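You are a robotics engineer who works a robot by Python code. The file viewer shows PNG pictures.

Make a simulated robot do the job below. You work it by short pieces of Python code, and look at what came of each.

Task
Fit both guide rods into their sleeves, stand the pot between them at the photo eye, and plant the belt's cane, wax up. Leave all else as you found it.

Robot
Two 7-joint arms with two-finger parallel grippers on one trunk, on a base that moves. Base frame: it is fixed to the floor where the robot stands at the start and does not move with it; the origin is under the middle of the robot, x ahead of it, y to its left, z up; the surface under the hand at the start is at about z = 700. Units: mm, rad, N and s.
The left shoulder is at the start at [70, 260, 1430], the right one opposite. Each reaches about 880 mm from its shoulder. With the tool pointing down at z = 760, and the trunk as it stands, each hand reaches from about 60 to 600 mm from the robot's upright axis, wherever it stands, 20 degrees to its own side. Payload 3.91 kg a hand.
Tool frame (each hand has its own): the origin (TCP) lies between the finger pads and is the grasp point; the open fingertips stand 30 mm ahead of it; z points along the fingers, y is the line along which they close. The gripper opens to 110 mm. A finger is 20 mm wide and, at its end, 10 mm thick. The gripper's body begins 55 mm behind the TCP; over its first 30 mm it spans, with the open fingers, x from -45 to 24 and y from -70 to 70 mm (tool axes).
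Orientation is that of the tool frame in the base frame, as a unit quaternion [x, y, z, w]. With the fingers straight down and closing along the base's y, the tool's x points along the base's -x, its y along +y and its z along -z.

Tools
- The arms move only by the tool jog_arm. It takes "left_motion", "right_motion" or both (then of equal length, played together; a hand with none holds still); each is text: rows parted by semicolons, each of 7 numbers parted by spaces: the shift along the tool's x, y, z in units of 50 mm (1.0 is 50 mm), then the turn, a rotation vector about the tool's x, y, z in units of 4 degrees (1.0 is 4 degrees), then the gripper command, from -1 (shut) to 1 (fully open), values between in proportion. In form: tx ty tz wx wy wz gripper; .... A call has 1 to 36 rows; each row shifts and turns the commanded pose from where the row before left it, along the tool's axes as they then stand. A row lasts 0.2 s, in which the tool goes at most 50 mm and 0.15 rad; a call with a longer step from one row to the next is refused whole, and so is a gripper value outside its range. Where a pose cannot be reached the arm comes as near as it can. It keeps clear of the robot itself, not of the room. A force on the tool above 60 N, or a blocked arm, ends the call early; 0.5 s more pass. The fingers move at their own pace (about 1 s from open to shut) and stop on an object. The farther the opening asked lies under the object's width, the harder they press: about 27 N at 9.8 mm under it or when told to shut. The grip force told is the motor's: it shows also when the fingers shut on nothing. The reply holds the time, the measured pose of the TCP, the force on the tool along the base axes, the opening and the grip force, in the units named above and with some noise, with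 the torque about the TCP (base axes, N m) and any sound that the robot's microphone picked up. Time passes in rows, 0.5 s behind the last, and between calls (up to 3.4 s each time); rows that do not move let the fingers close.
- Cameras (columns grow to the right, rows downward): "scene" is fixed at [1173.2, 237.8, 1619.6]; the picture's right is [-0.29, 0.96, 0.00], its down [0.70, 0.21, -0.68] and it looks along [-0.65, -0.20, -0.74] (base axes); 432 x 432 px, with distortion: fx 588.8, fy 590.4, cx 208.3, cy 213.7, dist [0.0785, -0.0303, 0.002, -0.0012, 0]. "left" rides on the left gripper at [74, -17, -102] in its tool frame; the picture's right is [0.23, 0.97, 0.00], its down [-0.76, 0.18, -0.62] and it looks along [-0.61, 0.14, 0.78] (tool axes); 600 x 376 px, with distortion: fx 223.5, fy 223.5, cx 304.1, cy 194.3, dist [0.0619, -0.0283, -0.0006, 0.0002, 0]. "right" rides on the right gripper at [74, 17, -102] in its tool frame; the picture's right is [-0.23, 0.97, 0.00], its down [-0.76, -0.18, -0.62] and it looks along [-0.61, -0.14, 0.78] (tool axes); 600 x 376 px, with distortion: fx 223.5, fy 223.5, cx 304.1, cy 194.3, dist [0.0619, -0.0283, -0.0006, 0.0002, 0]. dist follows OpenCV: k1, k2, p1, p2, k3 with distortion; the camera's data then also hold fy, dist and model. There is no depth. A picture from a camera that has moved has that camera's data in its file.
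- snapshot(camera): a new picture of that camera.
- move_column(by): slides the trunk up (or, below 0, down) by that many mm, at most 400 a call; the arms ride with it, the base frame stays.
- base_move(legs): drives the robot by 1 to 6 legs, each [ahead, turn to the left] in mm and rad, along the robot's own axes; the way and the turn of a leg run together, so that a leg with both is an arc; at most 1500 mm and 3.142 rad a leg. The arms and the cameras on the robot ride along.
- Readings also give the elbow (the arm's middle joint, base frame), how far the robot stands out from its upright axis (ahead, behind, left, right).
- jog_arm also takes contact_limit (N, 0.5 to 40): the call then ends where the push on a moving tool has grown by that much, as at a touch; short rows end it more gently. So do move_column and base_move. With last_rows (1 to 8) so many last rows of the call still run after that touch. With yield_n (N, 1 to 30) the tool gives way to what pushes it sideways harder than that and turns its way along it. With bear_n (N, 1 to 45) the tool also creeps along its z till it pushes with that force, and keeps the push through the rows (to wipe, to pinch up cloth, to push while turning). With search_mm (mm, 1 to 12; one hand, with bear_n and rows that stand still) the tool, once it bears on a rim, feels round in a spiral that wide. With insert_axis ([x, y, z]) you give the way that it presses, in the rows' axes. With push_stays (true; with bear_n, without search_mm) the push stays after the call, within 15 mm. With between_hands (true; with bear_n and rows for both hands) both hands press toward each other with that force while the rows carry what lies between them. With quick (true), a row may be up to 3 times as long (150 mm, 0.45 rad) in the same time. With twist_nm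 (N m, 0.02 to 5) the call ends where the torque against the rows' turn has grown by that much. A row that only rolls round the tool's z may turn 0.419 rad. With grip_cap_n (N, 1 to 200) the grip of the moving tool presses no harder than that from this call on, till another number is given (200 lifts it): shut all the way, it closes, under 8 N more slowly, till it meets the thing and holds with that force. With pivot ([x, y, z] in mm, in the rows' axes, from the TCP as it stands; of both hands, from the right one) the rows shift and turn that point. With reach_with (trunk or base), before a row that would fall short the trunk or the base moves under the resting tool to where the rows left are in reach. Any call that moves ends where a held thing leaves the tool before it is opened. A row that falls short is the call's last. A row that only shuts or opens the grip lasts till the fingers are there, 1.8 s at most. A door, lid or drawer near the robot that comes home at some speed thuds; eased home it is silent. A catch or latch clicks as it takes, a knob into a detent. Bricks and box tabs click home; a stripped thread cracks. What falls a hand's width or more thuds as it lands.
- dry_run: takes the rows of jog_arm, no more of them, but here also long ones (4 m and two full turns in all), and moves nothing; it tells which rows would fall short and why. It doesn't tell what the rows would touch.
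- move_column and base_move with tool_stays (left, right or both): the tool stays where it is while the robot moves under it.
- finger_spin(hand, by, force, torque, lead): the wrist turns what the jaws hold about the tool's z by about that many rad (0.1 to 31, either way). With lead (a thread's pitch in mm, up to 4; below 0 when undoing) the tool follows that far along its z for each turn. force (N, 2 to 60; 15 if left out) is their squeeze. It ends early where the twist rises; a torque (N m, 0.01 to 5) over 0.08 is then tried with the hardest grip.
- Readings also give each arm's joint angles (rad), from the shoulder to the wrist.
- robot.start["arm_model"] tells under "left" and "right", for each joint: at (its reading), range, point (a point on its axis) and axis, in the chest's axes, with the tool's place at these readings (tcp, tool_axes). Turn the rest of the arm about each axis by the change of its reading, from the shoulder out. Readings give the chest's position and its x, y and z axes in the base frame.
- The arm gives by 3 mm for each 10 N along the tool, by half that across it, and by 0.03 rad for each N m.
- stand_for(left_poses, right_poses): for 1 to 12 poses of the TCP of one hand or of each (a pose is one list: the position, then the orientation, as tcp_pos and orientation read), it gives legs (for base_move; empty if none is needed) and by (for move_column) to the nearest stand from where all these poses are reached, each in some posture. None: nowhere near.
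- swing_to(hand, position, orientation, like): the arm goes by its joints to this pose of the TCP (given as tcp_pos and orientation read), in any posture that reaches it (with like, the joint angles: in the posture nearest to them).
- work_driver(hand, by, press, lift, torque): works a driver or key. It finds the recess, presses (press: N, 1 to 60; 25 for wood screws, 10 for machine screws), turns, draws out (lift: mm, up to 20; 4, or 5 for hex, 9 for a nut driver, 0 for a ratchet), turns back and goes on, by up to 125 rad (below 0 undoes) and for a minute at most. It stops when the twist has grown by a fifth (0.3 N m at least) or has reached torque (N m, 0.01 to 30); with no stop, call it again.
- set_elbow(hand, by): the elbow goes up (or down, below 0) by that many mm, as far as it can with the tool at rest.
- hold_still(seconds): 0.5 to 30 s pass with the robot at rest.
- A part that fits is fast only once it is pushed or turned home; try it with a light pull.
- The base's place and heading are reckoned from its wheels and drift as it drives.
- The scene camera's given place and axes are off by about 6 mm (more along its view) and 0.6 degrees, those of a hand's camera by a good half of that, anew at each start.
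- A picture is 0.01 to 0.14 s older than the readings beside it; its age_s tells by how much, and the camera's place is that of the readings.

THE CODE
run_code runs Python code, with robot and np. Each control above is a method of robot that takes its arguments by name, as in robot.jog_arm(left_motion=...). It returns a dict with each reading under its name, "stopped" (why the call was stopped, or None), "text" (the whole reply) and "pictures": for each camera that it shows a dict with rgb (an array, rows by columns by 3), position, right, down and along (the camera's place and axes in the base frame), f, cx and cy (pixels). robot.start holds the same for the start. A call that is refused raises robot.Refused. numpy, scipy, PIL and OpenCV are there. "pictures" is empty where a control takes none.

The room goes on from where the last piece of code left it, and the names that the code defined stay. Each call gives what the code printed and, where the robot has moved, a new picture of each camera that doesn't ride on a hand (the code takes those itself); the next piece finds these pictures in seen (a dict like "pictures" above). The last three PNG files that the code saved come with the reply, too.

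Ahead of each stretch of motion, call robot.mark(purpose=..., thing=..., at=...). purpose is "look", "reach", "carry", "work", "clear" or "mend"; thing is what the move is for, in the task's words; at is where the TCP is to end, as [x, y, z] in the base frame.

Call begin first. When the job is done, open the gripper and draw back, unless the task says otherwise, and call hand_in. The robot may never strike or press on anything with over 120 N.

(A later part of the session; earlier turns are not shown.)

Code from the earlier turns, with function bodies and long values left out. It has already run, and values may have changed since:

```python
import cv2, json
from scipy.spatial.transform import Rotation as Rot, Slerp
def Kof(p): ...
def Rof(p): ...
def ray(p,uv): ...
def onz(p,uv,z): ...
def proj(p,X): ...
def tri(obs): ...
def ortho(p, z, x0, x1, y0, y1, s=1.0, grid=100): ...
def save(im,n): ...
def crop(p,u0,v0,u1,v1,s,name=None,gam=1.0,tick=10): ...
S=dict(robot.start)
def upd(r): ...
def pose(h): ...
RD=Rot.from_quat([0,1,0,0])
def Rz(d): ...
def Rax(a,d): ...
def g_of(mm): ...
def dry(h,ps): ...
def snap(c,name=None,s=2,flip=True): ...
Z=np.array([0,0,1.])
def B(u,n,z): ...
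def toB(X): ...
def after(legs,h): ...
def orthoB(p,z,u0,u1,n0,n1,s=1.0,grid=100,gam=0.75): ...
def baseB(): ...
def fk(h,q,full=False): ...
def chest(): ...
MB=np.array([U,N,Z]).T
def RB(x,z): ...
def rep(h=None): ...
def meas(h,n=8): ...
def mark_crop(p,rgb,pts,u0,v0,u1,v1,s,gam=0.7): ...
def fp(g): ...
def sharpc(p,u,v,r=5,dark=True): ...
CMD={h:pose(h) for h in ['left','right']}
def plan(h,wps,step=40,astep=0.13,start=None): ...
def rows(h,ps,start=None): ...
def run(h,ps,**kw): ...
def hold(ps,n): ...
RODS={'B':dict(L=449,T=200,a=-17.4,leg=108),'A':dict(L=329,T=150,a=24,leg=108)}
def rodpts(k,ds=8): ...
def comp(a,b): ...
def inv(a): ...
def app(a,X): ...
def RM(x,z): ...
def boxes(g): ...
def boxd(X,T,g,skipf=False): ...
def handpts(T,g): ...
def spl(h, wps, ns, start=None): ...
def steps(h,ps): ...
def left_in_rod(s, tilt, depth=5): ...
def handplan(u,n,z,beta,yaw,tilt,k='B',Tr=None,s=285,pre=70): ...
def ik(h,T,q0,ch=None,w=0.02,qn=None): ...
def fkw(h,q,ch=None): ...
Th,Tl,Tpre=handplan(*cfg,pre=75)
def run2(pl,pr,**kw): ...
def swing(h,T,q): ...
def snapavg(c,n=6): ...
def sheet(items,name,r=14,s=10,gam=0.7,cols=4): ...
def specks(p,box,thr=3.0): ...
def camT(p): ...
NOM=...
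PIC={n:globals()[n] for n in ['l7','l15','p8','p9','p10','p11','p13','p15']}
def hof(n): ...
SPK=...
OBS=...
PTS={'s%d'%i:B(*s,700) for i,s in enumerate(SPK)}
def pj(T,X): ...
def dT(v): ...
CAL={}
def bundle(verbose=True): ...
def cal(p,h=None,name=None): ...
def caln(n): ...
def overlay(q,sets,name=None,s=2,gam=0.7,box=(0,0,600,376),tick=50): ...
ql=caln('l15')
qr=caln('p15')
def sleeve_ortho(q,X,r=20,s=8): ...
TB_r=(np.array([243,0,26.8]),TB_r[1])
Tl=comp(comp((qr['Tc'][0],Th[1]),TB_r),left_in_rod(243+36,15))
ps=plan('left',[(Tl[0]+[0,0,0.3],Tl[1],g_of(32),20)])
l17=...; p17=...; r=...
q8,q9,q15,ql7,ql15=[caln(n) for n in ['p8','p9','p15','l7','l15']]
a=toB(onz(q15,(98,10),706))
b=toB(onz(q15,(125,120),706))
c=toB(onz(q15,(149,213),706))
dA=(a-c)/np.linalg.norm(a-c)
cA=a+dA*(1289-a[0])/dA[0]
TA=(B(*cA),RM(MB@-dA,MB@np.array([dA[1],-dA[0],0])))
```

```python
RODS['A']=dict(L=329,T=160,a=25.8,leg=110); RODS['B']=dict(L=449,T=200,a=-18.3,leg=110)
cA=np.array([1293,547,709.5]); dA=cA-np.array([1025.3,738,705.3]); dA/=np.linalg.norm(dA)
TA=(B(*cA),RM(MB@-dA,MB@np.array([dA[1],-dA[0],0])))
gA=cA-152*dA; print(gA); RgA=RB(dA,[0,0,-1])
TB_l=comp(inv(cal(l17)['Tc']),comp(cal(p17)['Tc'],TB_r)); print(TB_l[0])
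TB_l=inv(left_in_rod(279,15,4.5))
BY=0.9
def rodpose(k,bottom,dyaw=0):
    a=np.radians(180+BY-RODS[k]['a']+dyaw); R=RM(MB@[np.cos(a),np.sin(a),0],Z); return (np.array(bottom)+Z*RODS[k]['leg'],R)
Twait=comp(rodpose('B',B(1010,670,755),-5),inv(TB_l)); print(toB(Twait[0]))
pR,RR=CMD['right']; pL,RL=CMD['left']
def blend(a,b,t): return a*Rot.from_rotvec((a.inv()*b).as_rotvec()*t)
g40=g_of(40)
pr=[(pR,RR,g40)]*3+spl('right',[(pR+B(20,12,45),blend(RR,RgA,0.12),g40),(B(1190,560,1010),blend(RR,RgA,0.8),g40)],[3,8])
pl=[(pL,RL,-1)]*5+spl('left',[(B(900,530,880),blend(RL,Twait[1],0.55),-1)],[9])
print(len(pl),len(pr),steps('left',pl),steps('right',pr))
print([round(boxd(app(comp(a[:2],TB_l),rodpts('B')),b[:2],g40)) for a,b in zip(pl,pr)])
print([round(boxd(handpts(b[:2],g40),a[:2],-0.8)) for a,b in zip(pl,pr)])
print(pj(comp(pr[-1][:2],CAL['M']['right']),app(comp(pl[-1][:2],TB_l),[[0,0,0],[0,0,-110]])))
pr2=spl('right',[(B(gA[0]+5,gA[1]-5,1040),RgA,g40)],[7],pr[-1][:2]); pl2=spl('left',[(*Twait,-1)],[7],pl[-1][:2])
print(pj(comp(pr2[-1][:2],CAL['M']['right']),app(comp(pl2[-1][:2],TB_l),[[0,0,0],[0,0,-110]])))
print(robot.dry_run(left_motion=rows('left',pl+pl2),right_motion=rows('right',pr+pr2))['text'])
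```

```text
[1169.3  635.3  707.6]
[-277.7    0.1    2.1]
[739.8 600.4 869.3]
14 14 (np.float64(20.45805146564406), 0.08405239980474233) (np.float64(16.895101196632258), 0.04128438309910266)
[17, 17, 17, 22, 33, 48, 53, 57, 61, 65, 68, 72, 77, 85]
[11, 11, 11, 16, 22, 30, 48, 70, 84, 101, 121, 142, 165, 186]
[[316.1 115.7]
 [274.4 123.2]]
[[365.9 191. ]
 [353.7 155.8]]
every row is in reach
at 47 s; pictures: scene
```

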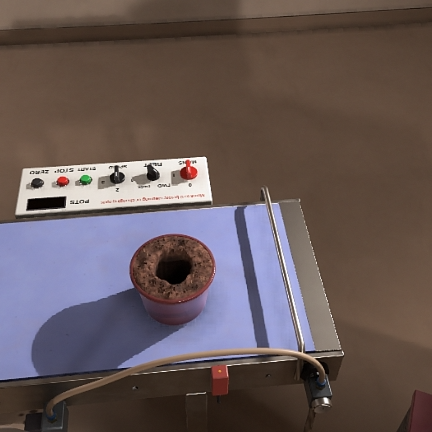

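```python
robot.mark(purpose='carry',thing='long guide rod',at=Twait[0].tolist())
r=run2(pl,pr)
p18=snapavg('right'); l18=snapavg('left')
overlay(cal(p18),[(app(comp(cal(l18)['Tc'],TB_l),rodpts('B')),(255,0,0)),(app(TA,rodpts('A')),(255,0,0))],'a.png')
crop(l18,0,0,600,376,2,'b.png',0.7,50)
```

```text
left B [899.5 530.  879.1] x [-0.996, -0.043, -0.074] z [0.016, 0.752, -0.659] F [ 1.6 -0.5 -0.3] T [-0.06, 0.03, 0.0] gap 11.2 gf 27.2 q [0.098, 0.094, -0.431, 1.442, 0.276, -0.688, -1.281] elbow [ 796.4  100.6 1055.6]
right B [1191.8  562.6 1009.7] x [0.857, -0.516, 0.011] z [-0.017, -0.05, -0.999] F [-0.6 -0.3 -1.1] T [0.01, 0.03, 0.0] gap 40.5 gf 0.1 q [1.393, 0.073, -1.855, 0.925, -1.246, 0.084, 1.419] elbow [1340.   405.8 1351.4]
t 53.4 stopped None chest [1079.5  -35.5 1429.9] ["left joints allow a turn about the tool's z of: [4.014, -0.873]", "right joints allow a turn about the tool's z of: [1.745, -4.887]", 'stops so far: 1']
errB [-0.5  0.  -0.9] [-0.1  0.2 -0. ]
errB [ 1.8  2.6 -0.3] [-0.1 -0.1 -0.2]
at 53 s; pictures: scene, a.png, b.png
```

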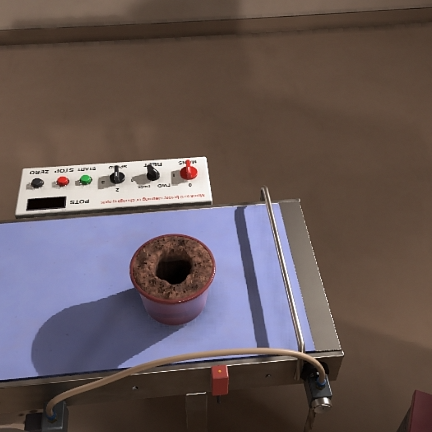

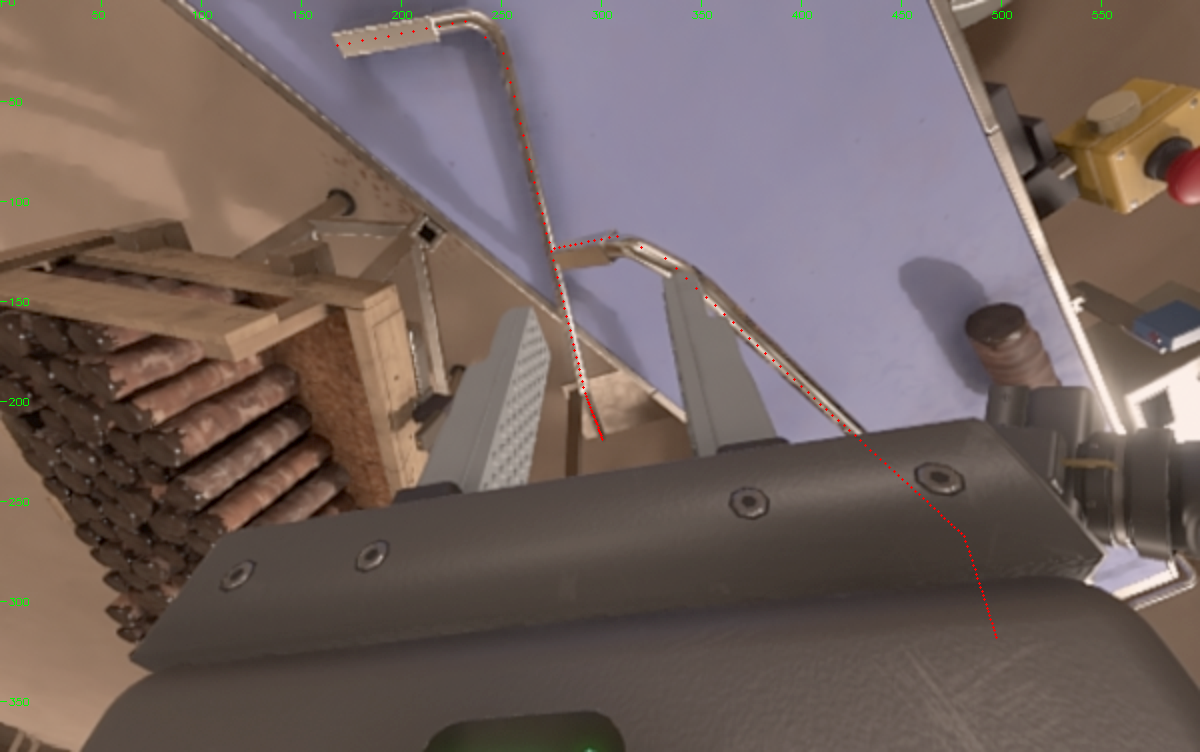

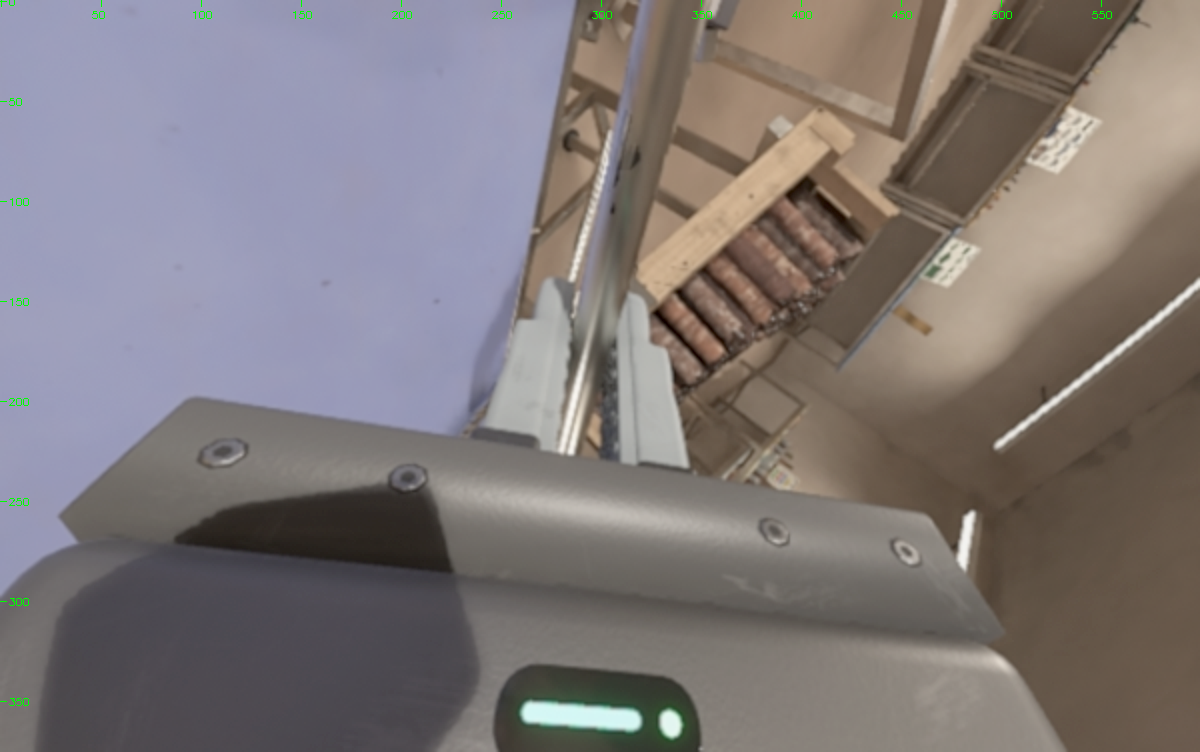

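```python
r=robot.dry_run(left_motion=rows('left',pl2),right_motion=rows('right',pr2)); print(r['text'])
if 'every row' in r['text']:
    robot.mark(purpose='reach',thing='short guide rod',at=B(gA[0],gA[1],730.5).tolist())
    r=run2(pl2,pr2)
    p19=snapavg('right'); l19=snapavg('left')
    overlay(cal(p19),[(app(comp(cal(l19)['Tc'],TB_l),rodpts('B')),(255,0,0)),(app(TA,rodpts('A')),(255,0,0))],'a.png')
    crop(l19,0,0,600,376,2,'b.png',0.7,50)
    c,C=chest(); print(ik('left',Twait,S['left_joint angles'],(c-[0,0,260],C)))
```

```text
every row is in reach
left B [738.2 603.2 868.3] x [-0.969, -0.248, -0.002] z [-0.062, 0.251, -0.966] F [-0.3 -0.2 -0.1] T [-0.03, 0.04, -0.03] gap 11.2 gf 27.1 q [0.538, 0.143, -0.002, 0.899, -0.194, -1.176, -1.185] elbow [ 765.8  249.1 1124.4]
right B [1176.2  633.4 1038.4] x [0.813, -0.583, 0.002] z [0.001, -0.002, -1.0] F [ 1.  -0.1 -0.5] T [-0.05, 0.01, 0.03] gap 40.5 gf 0.1 q [1.424, -0.248, -2.417, 0.326, -1.08, 0.686, 1.436] elbow [1226.4  388.7 1352. ]
t 55.9 stopped None chest [1079.3  -35.  1430.3] ["left joints allow a turn about the tool's z of: [4.189, -6.283]", "right joints allow a turn about the tool's z of: [1.571, -4.712]", 'stops so far: 1']
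errB [-1.6  2.8 -1. ] [ 0.  -0.1  0.2]
errB [ 1.9  3.1 -1.6] [-0.1 -0.  -0.1]
(array([ 0.7,  0.1,  0.2,  1.6, -0.2, -2. , -1.3]), np.float64(0.0002810365930387845), array([790. , 290.9, 891.1]))
at 56 s; pictures: scene, a.png, b.png
```

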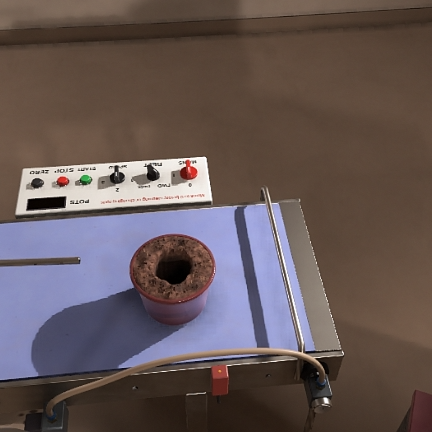

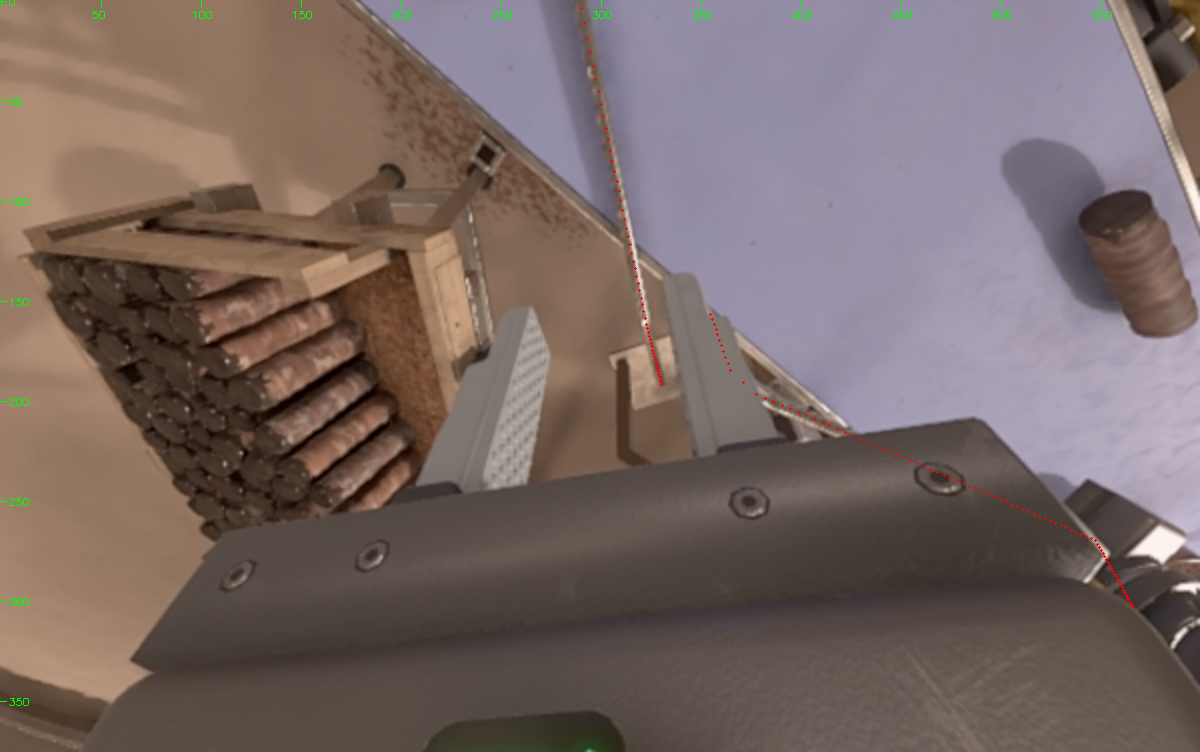

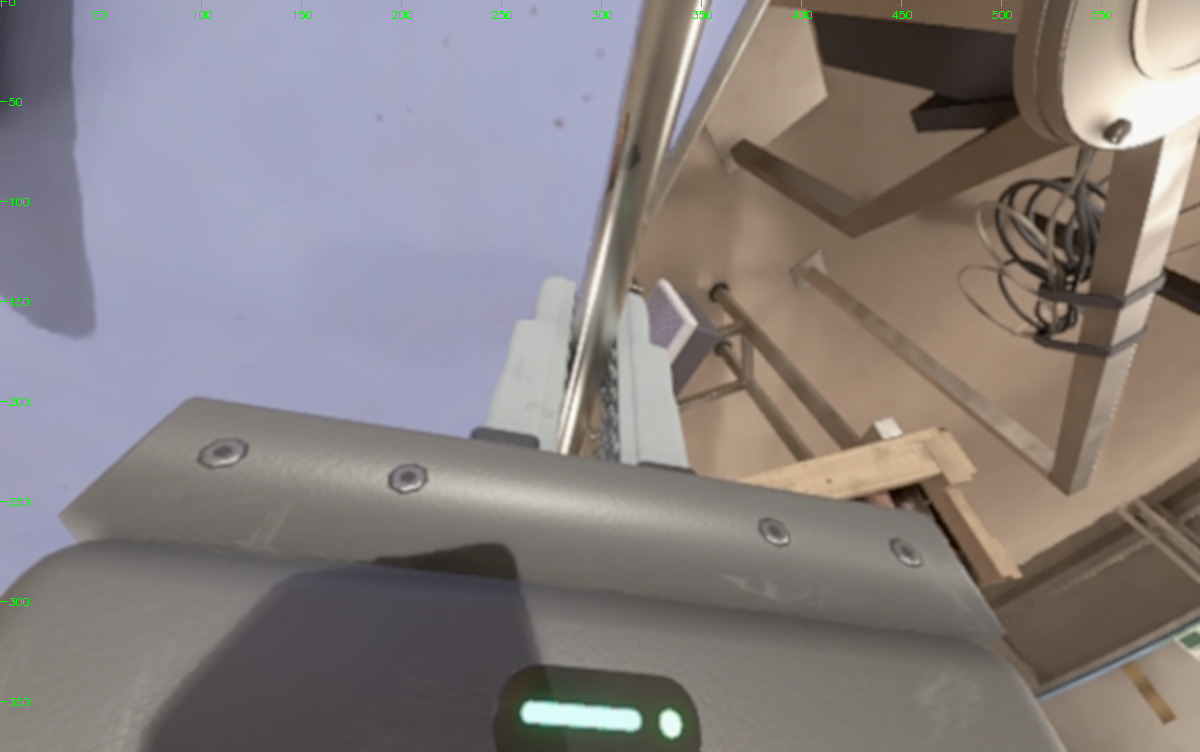

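```python
def column(by,**kw):
    r=upd(robot.move_column(by=by,**kw)); rep()
    for h in CMD: CMD[h]=pose(h)
    return r
r=column(-270,tool_stays='left')
p20=snapavg('right'); l20=snapavg('left')
overlay(cal(p20),[(app(comp(cal(l20)['Tc'],TB_l),rodpts('B')),(255,0,0)),(app(TA,rodpts('A')),(255,0,0))],'a.png')
```

```text
left B [737.9 603.  868.8] x [-0.969, -0.249, -0.002] z [-0.062, 0.249, -0.967] F [-0.8  0.3  0.7] T [-0.02, 0.01, 0.02] gap 11.2 gf 27.3 q [0.682, 0.051, 0.206, 1.55, -0.262, -1.979, -1.295] elbow [791.9 297.1 890.3]
right B [1175.9  632.1  769.6] x [0.813, -0.583, 0.002] z [0.001, -0.002, -1.0] F [0.2 0.9 0.5] T [0.03, -0.04, -0.04] gap 40.5 gf 0.1 q [1.421, -0.248, -2.409, 0.326, -1.086, 0.677, 1.431] elbow [1226.1  385.2 1084.1]
t 60.4 stopped None chest [1079.5  -35.2 1162.5] ['stops so far: 1']
at 60 s; pictures: scene, a.png
```

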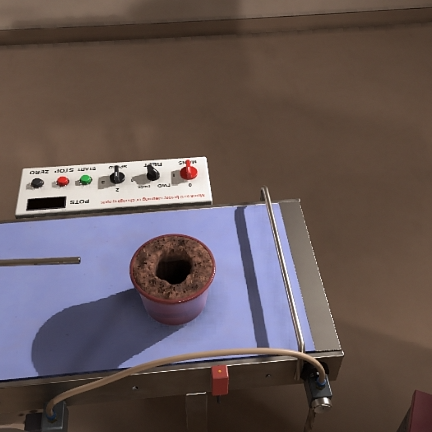

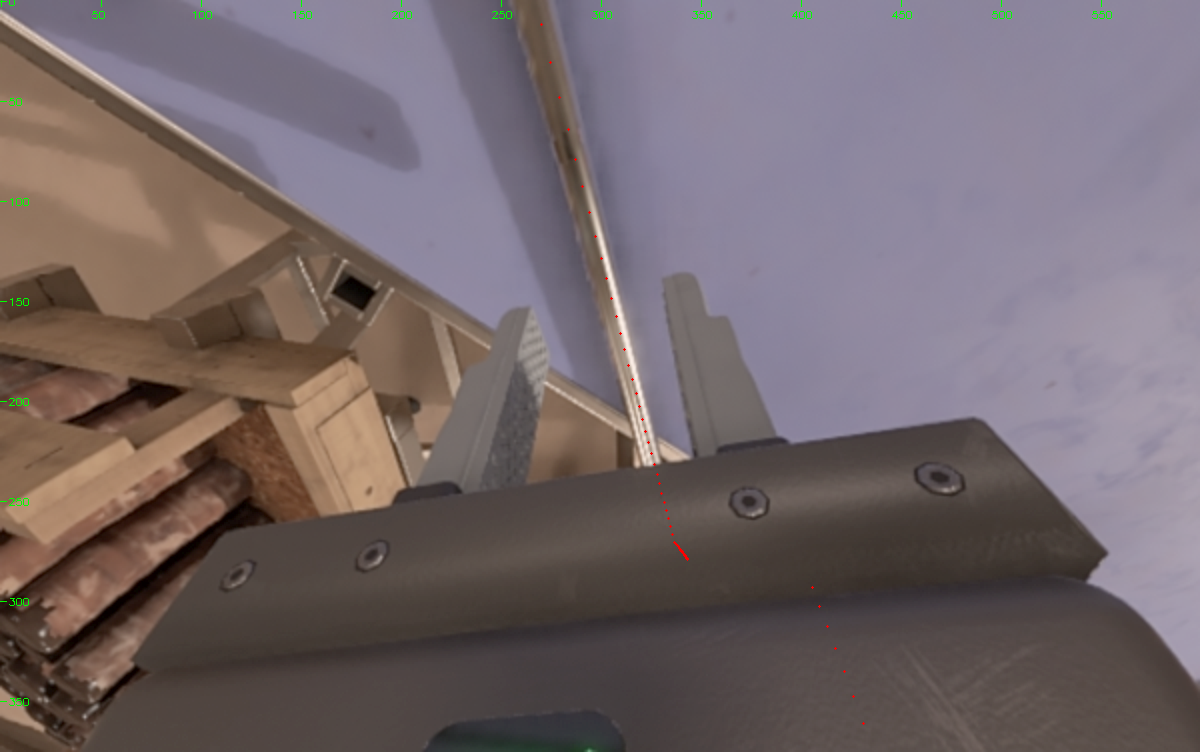

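```python
q=cal(p20); a=toB(onz(q,(268.5,10),708.6)); c=toB(onz(q,(322.5,228),706.3)); d=(a-c)/np.linalg.norm(a-c); g=a+d*(1169-a[0])/d[0]; print(g,d.round(3).tolist())
RgA=RB(d,[0,0,-1])
ps=plan('right',[(B(g[0],g[1],736),RgA,g_of(28),5),(B(g[0],g[1],726),RgA,g_of(28),1.5)])
r=dry('right',ps)
if 'every row' in r['text']:
    r=run('right',ps,contact_limit=3)
    p21=snapavg('right'); overlay(cal(p21),[(app(TA,rodpts('A')),(255,0,0))],'a.png')
```

```text
[1169.   637.8  707.5] [0.805, -0.593, 0.013]
right hand would fall short: row 5, 7 (row 5: joint 3 at its end (1 is at the shoulder); short by 6.0 mm and 0.0 rad; another posture of the arm reaches the last pose; with reach_with the robot looks for a place from which the rows are in reach)
at 60 s; pictures: scene
```

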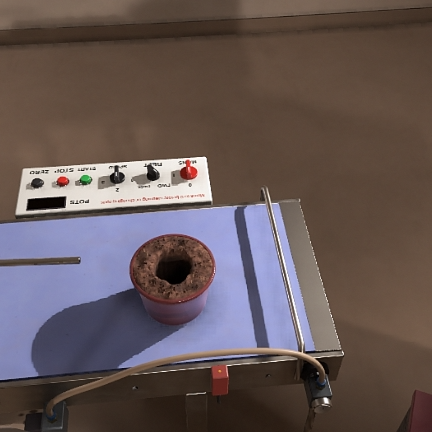

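```python
g2=g+d*4
ps=plan('right',[(B(g2[0],g2[1],760),RgA,g_of(28),5)])
r=dry('right',ps)
if 'every row' in r['text']:
    r=run('right',ps)
    r=column(-(pose('right')[0][2]-727),contact_limit=3)
    p21=snapavg('right'); overlay(cal(p21),[(app(TA,rodpts('A')),(255,0,0))],'a.png')
```

```text
every row is in reach
right B [1170.2  634.8  758.9] x [0.807, -0.591, 0.006] z [0.005, -0.003, -1.0] F [0.1 0.4 0.4] T [0.03, -0.0, -0.02] gap 28.1 gf 0.1 q [1.417, -0.264, -2.56, 0.349, -0.951, 0.784, 1.583] elbow [1224.7  386.4 1078.4]
t 61.3 stopped None chest [1078.4  -35.5 1159.4] ["right joints allow a turn about the tool's z of: [1.396, -4.712]", 'stops so far: 1']
errB [-2.  -0.7 -1.1] [-0.2 -0.3  0.2]
left B [737.8 601.  839. ] x [-0.969, -0.249, -0.002] z [-0.062, 0.249, -0.967] F [-0.4 -0.3 -0.5] T [-0.01, 0.02, -0.02] gap 11.2 gf 27.1 q [0.684, 0.051, 0.208, 1.55, -0.264, -1.983, -1.295] elbow [793.5 297.6 858. ]
right B [1170.8  635.   730. ] x [0.807, -0.591, 0.006] z [0.005, -0.003, -1.0] F [0.  0.  0.1] T [-0.02, -0.0, -0.01] gap 28.2 gf 0.1 q [1.415, -0.264, -2.56, 0.347, -0.951, 0.784, 1.581] elbow [1224.8  385.9 1050.7]
t 63.9 stopped the force on the tool changed by as much as was asked; the commanded pose is now the measured one chest [1078.3  -35.4 1131. ] ['stops so far: 1', 'stopped: the force on the tool changed by as much as was asked; the commanded pose is now the measured one']
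at 64 s; pictures: scene, a.png
```

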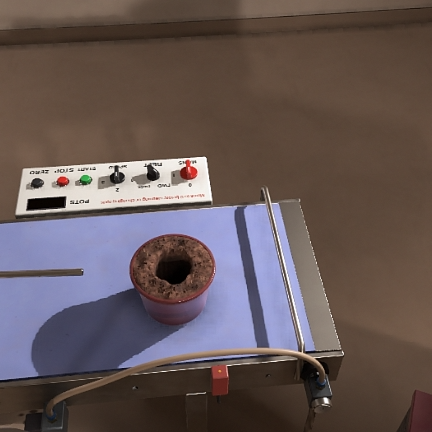

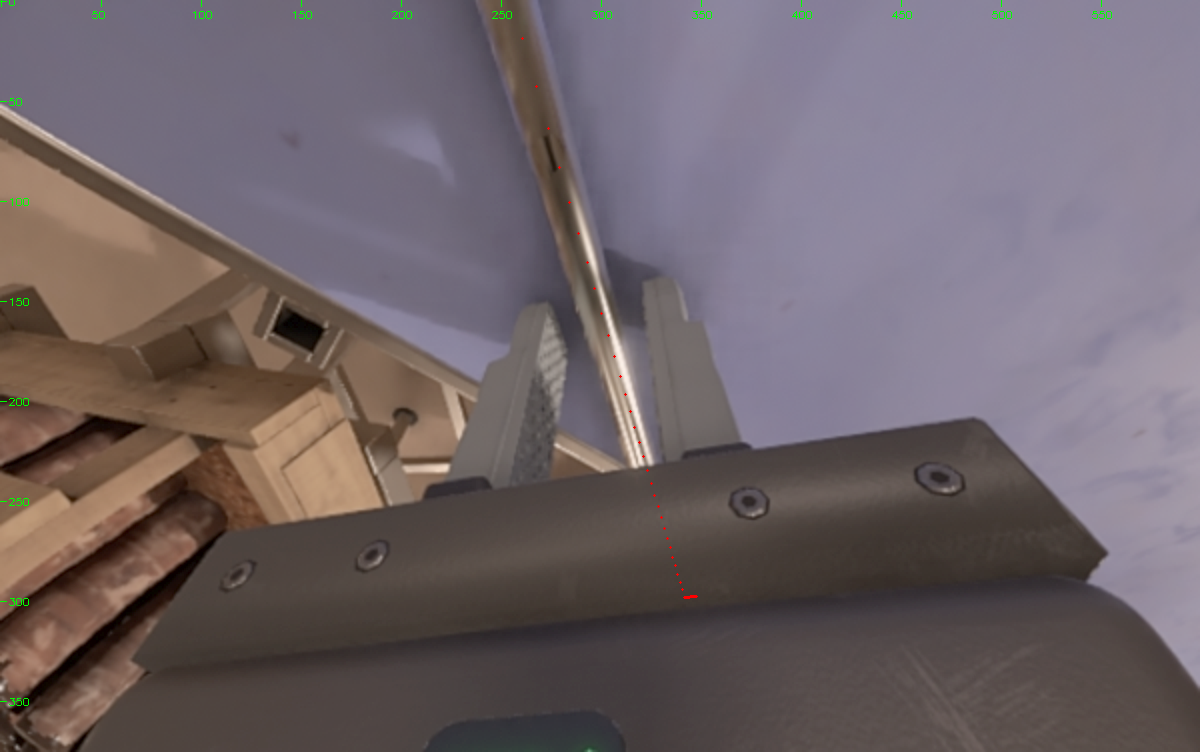

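```python
r=run('right',[(*CMD['right'],-1)])
p22=snapavg('right')
TA2=(B(*(g+d*152)),RM(MB@-d,MB@np.array([d[1],-d[0],0])))
TA_r=comp(inv(cal(p22)['Tc']),TA2); print(TA_r[0],TA_r[1].as_matrix().round(3).tolist())
if 7<S['right_finger_gap']<14:
    robot.mark(purpose='carry',thing='short guide rod',at=(CMD['right'][0]+[0,0,95]).tolist())
    r=column(95)
    p23=snapavg('right'); overlay(cal(p23),[(app(comp(cal(p23)['Tc'],TA_r),rodpts('A')),(255,0,0))],'a.png')
```

```text
right B [1170.5  634.6  730. ] x [0.808, -0.589, 0.003] z [0.001, -0.004, -1.0] F [-2.3 -0.5  0.9] T [-0.02, -0.01, 0.05] gap 11.3 gf 27.0 q [1.417, -0.264, -2.557, 0.349, -0.955, 0.78, 1.578] elbow [1224.8  385.9 1050.7]
t 64.7 stopped None chest [1078.2  -35.5 1131.1] ["right joints allow a turn about the tool's z of: [1.396, -4.712]", 'stops so far: 1']
errB [-0.4 -0.4  0. ] [-0.1  0.2  0.2]
[149.   -0.3  23.2] [[-1.0, 0.009, -0.005], [-0.005, -0.001, 1.0], [0.009, 1.0, 0.001]]
left B [736.8 602.  932.2] x [-0.969, -0.249, -0.002] z [-0.062, 0.249, -0.967] F [ 0.  -0.2 -3. ] T [-0.07, 0.05, 0.01] gap 11.2 gf 27.2 q [0.682, 0.051, 0.206, 1.552, -0.258, -1.983, -1.299] elbow [791.2 296.1 953.7]
right B [1170.7  633.7  823.4] x [0.808, -0.59, 0.007] z [0.005, -0.005, -1.0] F [-0.1  0.6 -2. ] T [-0.09, -0.03, 0.0] gap 11.3 gf 26.8 q [1.414, -0.265, -2.562, 0.347, -0.951, 0.784, 1.583] elbow [1224.5  386.1 1143.9]
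t 66.4 stopped None chest [1078.4  -35.3 1224.9] ['stops so far: 1']
at 66 s; pictures: scene, a.png
```

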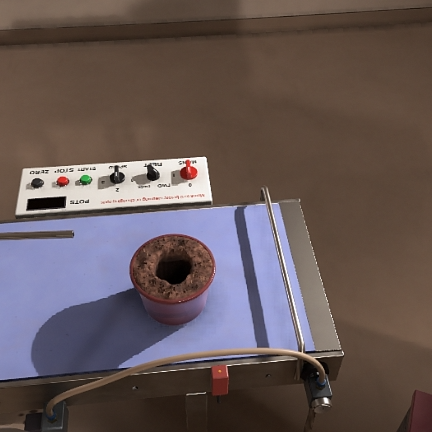

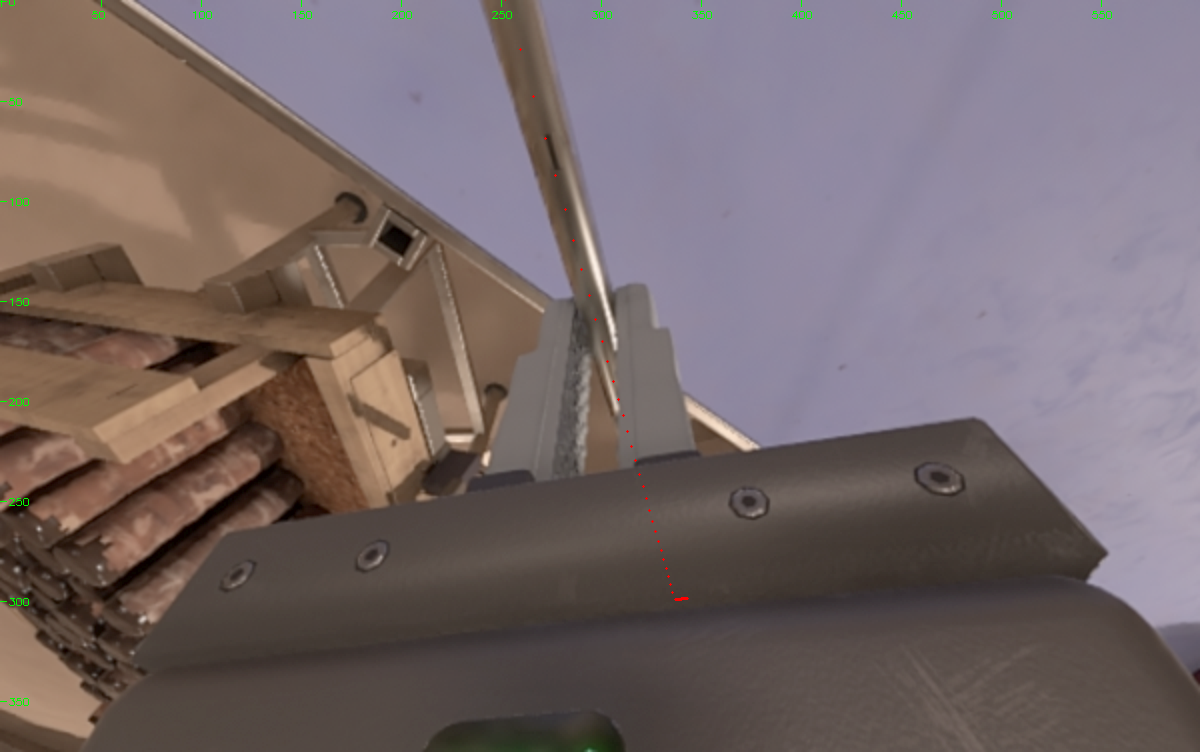

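```python
def darkc(p,uv,r=12):
    g=p['rgb'].astype(np.float32).mean(2); u,v=int(round(uv[0])),int(round(uv[1]))
    w=cv2.resize(np.pad(g,40,mode='edge')[v-r+40:v+r+41,u-r+40:u+r+41],None,fx=6,fy=6,interpolation=cv2.INTER_CUBIC)
    c=w.shape[0]//2; lo=w[c-12:c+12,c-12:c+12].min(); thr=lo+0.55*(np.median(w)-lo)
    n,lab,st,cen=cv2.connectedComponentsWithStats((w<thr).astype(np.uint8)); i=1+np.argmin(np.linalg.norm(cen[1:]-c,axis=1)+1e3*(st[1:,4]<200))
    return (round((cen[i][0]+.5)/6-.5+u-r,2),round((cen[i][1]+.5)/6-.5+v-r,2))
def addpic(n,sleeves=(),r=16,sg=0.5):
    p=globals()[n]; PIC[n]=p; q=cal(p,hof(n)); out=[]
    W=np.array([toB(PTS['s%d'%i])[:2] for i in range(len(SPK))])
    for uv,xy,d in specks(q,None,1.8):
        dd=np.linalg.norm(W-toB(onz(q,uv,699.6))[:2],axis=1)
        if dd.min()<3: OBS.append((n,'s%d'%dd.argmin(),uv,0.5))
    for k in sleeves:
        uv=darkc(p,proj(q,PTS[k])[0],r); OBS.append((n,k,uv,sg)); out.append((n+k,p,uv,[uv])); print(n,k,uv,proj(q,PTS[k])[0])
    return out
its=addpic('p18',['far'],10)+addpic('p19',['far'],10)+addpic('p20',['far'],20,.7)+addpic('p21',['far'],22,.8)+addpic('p23',['far'],15,.6)+addpic('l18')+addpic('l17')
bundle(False)
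save(np.hstack([sleeve_ortho(caln(n),PTS['far'],16,8) for n in ['p18','p19','p20','p21','p23']]),'a.png')
def lookR(yaw,lean,roll=0): return Rz(22+yaw)*Rax([0,-1,0],lean)*Rax([1,0,0],roll)*RD
Tob=(B(1335,690,795),lookR(15,12,8))
Thov=comp(rodpose('B',PTS['far']+Z*30),inv(TB_l)); print(toB(Thov[0]))
print(pj(comp(Tob,CAL['M']['right']),[PTS['far']+Z*z for z in (0,30,70,110,140)]),toB(comp(Tob,CAL['M']['right'])[0]))
print([toB(x) for x in app(comp(Tob,TA_r),rodpts('A'))[[0,12,-1]]])
pr=spl('right',[(*Tob,-1)],[9]); pl=spl('left',[(B(820,590,880),blend(CMD['left'][1],Thov[1],.4),-1),(*Thov,-1)],[6,8]); pr=hold(pr,5)
print(steps('left',pl),steps('right',pr))
from scipy.spatial.distance import cdist
def clear(pl,pr,kl,Tl_,kr=None,Tr_=None):
    print('rod-hand',[round(boxd(app(comp(a[:2],Tl_),rodpts(kl)),b[:2],max(b[2],-0.8))) for a,b in zip(pl,pr)])
    if kr: print('rod-rod',[round(cdist(app(comp(a[:2],Tl_),rodpts(kl)),app(comp(b[:2],Tr_),rodpts(kr))).min()) for a,b in zip(pl,pr)])
    print('hands',[round(boxd(handpts(b[:2],max(b[2],-0.8)),a[:2],max(a[2],-0.8))) for a,b in zip(pl,pr)])
clear(pl,pr,'B',TB_l,'A',TA_r)
pl2=spl('left',[(Thov[0]-Z*100,Thov[1],-1)],[10],Thov)
print(robot.dry_run(left_motion=rows('left',pl+pl2),right_motion=rows('right',hold(pr,10)))['text'])
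```

```text
p18 far (np.float64(213.36), np.float64(116.51)) [213.3 116.7]
p19 far (np.float64(242.63), np.float64(76.73)) [242.8  77. ]
p20 far (np.float64(176.57), np.float64(145.29)) [177.3 145. ]
p21 far (np.float64(148.67), np.float64(164.07)) [150.5 161.7]
p23 far (np.float64(197.48), np.float64(118.91)) [198.5 118.3]
cost 84.14675713023345 174 [5.93, 1.82, 1.52, -0.21, 0.14, -0.24, 2.72, -0.48, 4.38, -0.19, -0.15, -0.06, 23.04, -62.91, 25.63, 46.58, 9.77, 0.85, 30.53, -0.64]
near [1083.2  295.7  684.9] [0.9 0.8 1.4]
far [1246.7  717.   685.3] [0.8 0.4 0.9]
left [  73.   -10.9 -101.2]
right [ 71.1  19.3 -97.5]
[983.6 624.2 829.6]
[[366.9 119.7]
 [378.5 136.9]
 [397.9 165.5]
 [424.2 203.5]
 [451.  241.9]] [1353.   601.5  877.3]
[array([1473.2,  583.8,  726.5]), array([1375.6,  565.4,  742.1]), array([1237.6, 1012.2,  768. ])]
(np.float64(21.820621943785945), 0.006297073028313791) (np.float64(19.551672553887375), 0.0789445264040195)
rod-hand [106, 103, 102, 103, 106, 112, 113, 115, 118, 100, 85, 73, 63, 54]
rod-rod [87, 105, 123, 140, 156, 170, 175, 178, 180, 159, 138, 118, 97, 76]
hands [305, 312, 319, 327, 335, 344, 345, 347, 345, 323, 302, 280, 258, 237]
every row is in reach
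at 66 s; pictures: scene, a.png
```

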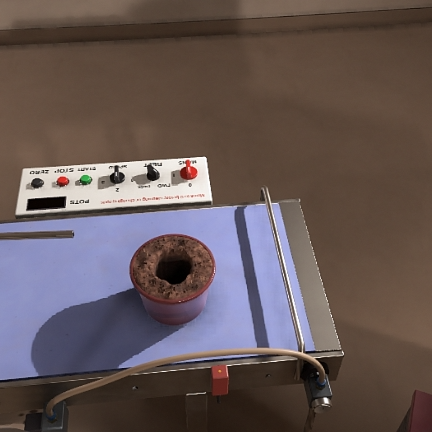

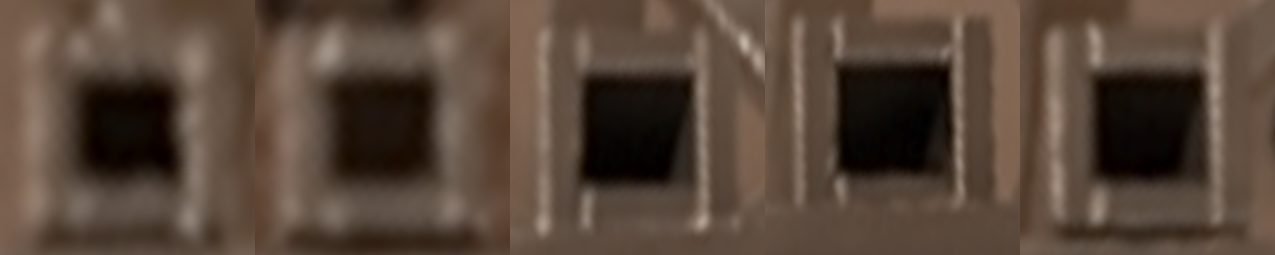

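```python
for i in range(8,14): print(i,pj(comp(Tob,CAL['M']['right']),app(comp(pl[i][:2],TB_l),[[0,0,-40],[0,0,-110]])).round().tolist())
Tmid=(Thov[0]+B(-85,-35,8),Thov[1])
print(pj(comp(Tob,CAL['M']['right']),app(comp(Tmid,TB_l),[[0,0,0],[0,0,-40],[0,0,-110]])).round().tolist())
pl=spl('left',[(B(800,592,895),blend(CMD['left'][1],Thov[1],.5),-1),(*Tmid,-1)],[6,6]); pr=hold(spl('right',[(*Tob,-1)],[9]),3)
clear(pl,pr,'B',TB_l,'A',TA_r)
robot.mark(purpose='carry',thing='long guide rod',at=Thov[0].tolist())
r=run2(pl,pr)
p24=snapavg('right'); l24=snapavg('left')
overlay(cal(p24),[(app(comp(cal(l24)['Tc'],TB_l),rodpts('B')),(255,0,0)),([PTS['far']],(0,255,0))],'a.png')
crop(l24,0,0,600,376,2,'b.png',0.7,50)
```

```text
8 [[614.0, 183.0], [525.0, 120.0]]
9 [[573.0, 185.0], [492.0, 124.0]]
10 [[530.0, 187.0], [461.0, 127.0]]
11 [[490.0, 189.0], [432.0, 131.0]]
12 [[452.0, 191.0], [404.0, 134.0]]
13 [[417.0, 193.0], [378.0, 137.0]]
[[632.0, 200.0], [571.0, 153.0], [492.0, 100.0]]
rod-hand [109, 109, 112, 117, 124, 132, 136, 142, 150, 136, 124, 114]
rod-rod [89, 109, 129, 149, 168, 186, 197, 207, 214, 198, 183, 167]
hands [309, 318, 329, 340, 352, 364, 370, 376, 379, 362, 345, 329]
left B [900.6 587.8 840.8] x [-0.945, -0.326, 0.003] z [-0.088, 0.245, -0.966] F [ 0.7 -0.5 -2.9] T [-0.08, 0.09, 0.0] gap 11.2 gf 27.2 q [0.559, -0.023, -0.222, 1.463, -0.185, -1.792, -0.848] elbow [834.  261.1 922.1]
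right B [1335.4  689.9  796.7] x [0.258, -0.943, -0.21] z [-0.192, 0.163, -0.968] F [-0.6 -0.2 -1.7] T [-0.09, -0.01, -0.01] gap 11.3 gf 27.0 q [1.342, 0.091, -2.325, 0.305, -0.719, 0.696, 1.96] elbow [1351.7  396.1 1119.1]
t 69.2 stopped None chest [1078.2  -35.9 1226.7] ["left joints allow a turn about the tool's z of: [2.967, -0.349]", "right joints allow a turn about the tool's z of: [1.047, -5.236]", 'stops so far: 1']
errB [ 2.  -1.3  3.2] [ 0.   0.2 -0.2]
errB [ 0.4 -0.1  1.7] [0.1 0.2 0.3]
at 69 s; pictures: scene, a.png, b.png
```

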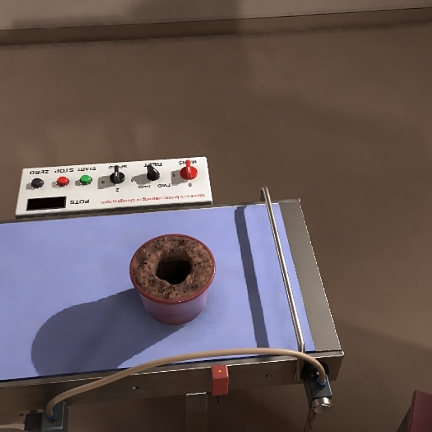

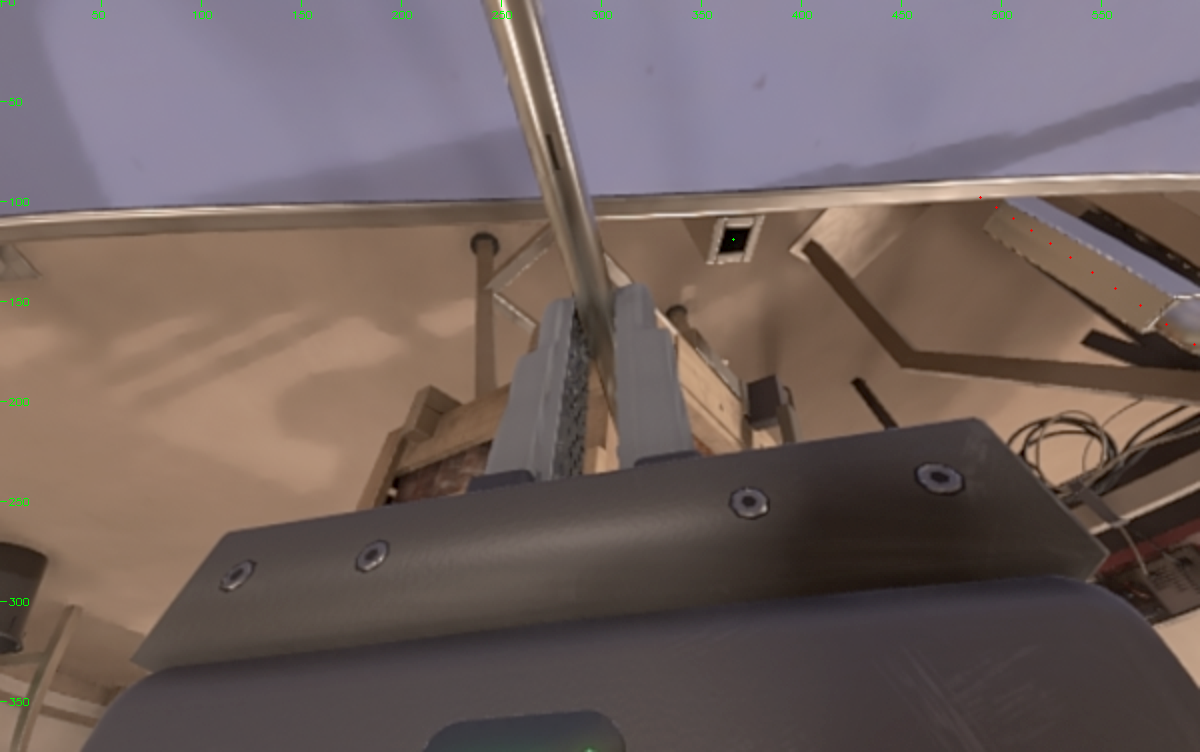

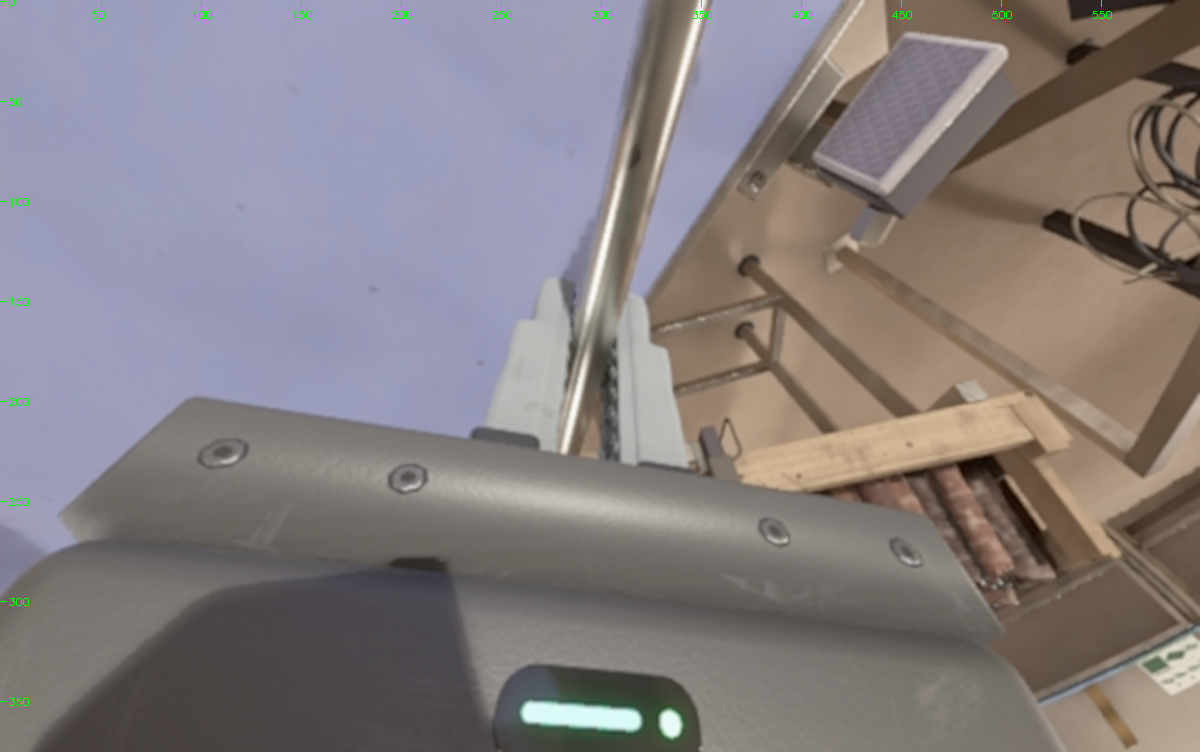

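```python
Th2=(Thov[0]-Z*8,Thov[1])
ps=plan('left',[(Th2[0]+B(-12,-5,4),Th2[1],-1,20),(*Th2,-1,7)])
r=run('left',hold(ps,1))
p25=snapavg('right'); l25=snapavg('left')
overlay(cal(p25),[(app(comp(cal(l25)['Tc'],TB_l),rodpts('B')),(255,0,0)),([PTS['far']],(0,255,0))],'a.png',9,0.7,(345,100,485,230),10)
crop(p24,480,85,600,185,10,'b.png',0.7)
crop(p18,265,105,345,145,14,'c.png',0.7)
```

```text
left B [985.7 623.6 823.7] x [-0.945, -0.326, 0.003] z [-0.088, 0.245, -0.966] F [ 0.1 -0.4 -3.5] T [-0.04, 0.05, 0.0] gap 11.2 gf 26.7 q [0.702, -0.113, -0.389, 1.143, -0.134, -1.639, -0.717] elbow [873.3 297.9 958.3]
t 71.3 stopped None chest [1078.3  -35.6 1226.7] ["left joints allow a turn about the tool's z of: [4.712, -2.967]", 'stops so far: 1']
errB [ 2.1 -0.6  2.1] [ 0.   0.2 -0.2]
at 71 s; pictures: scene, a.png, b.png, c.png
```

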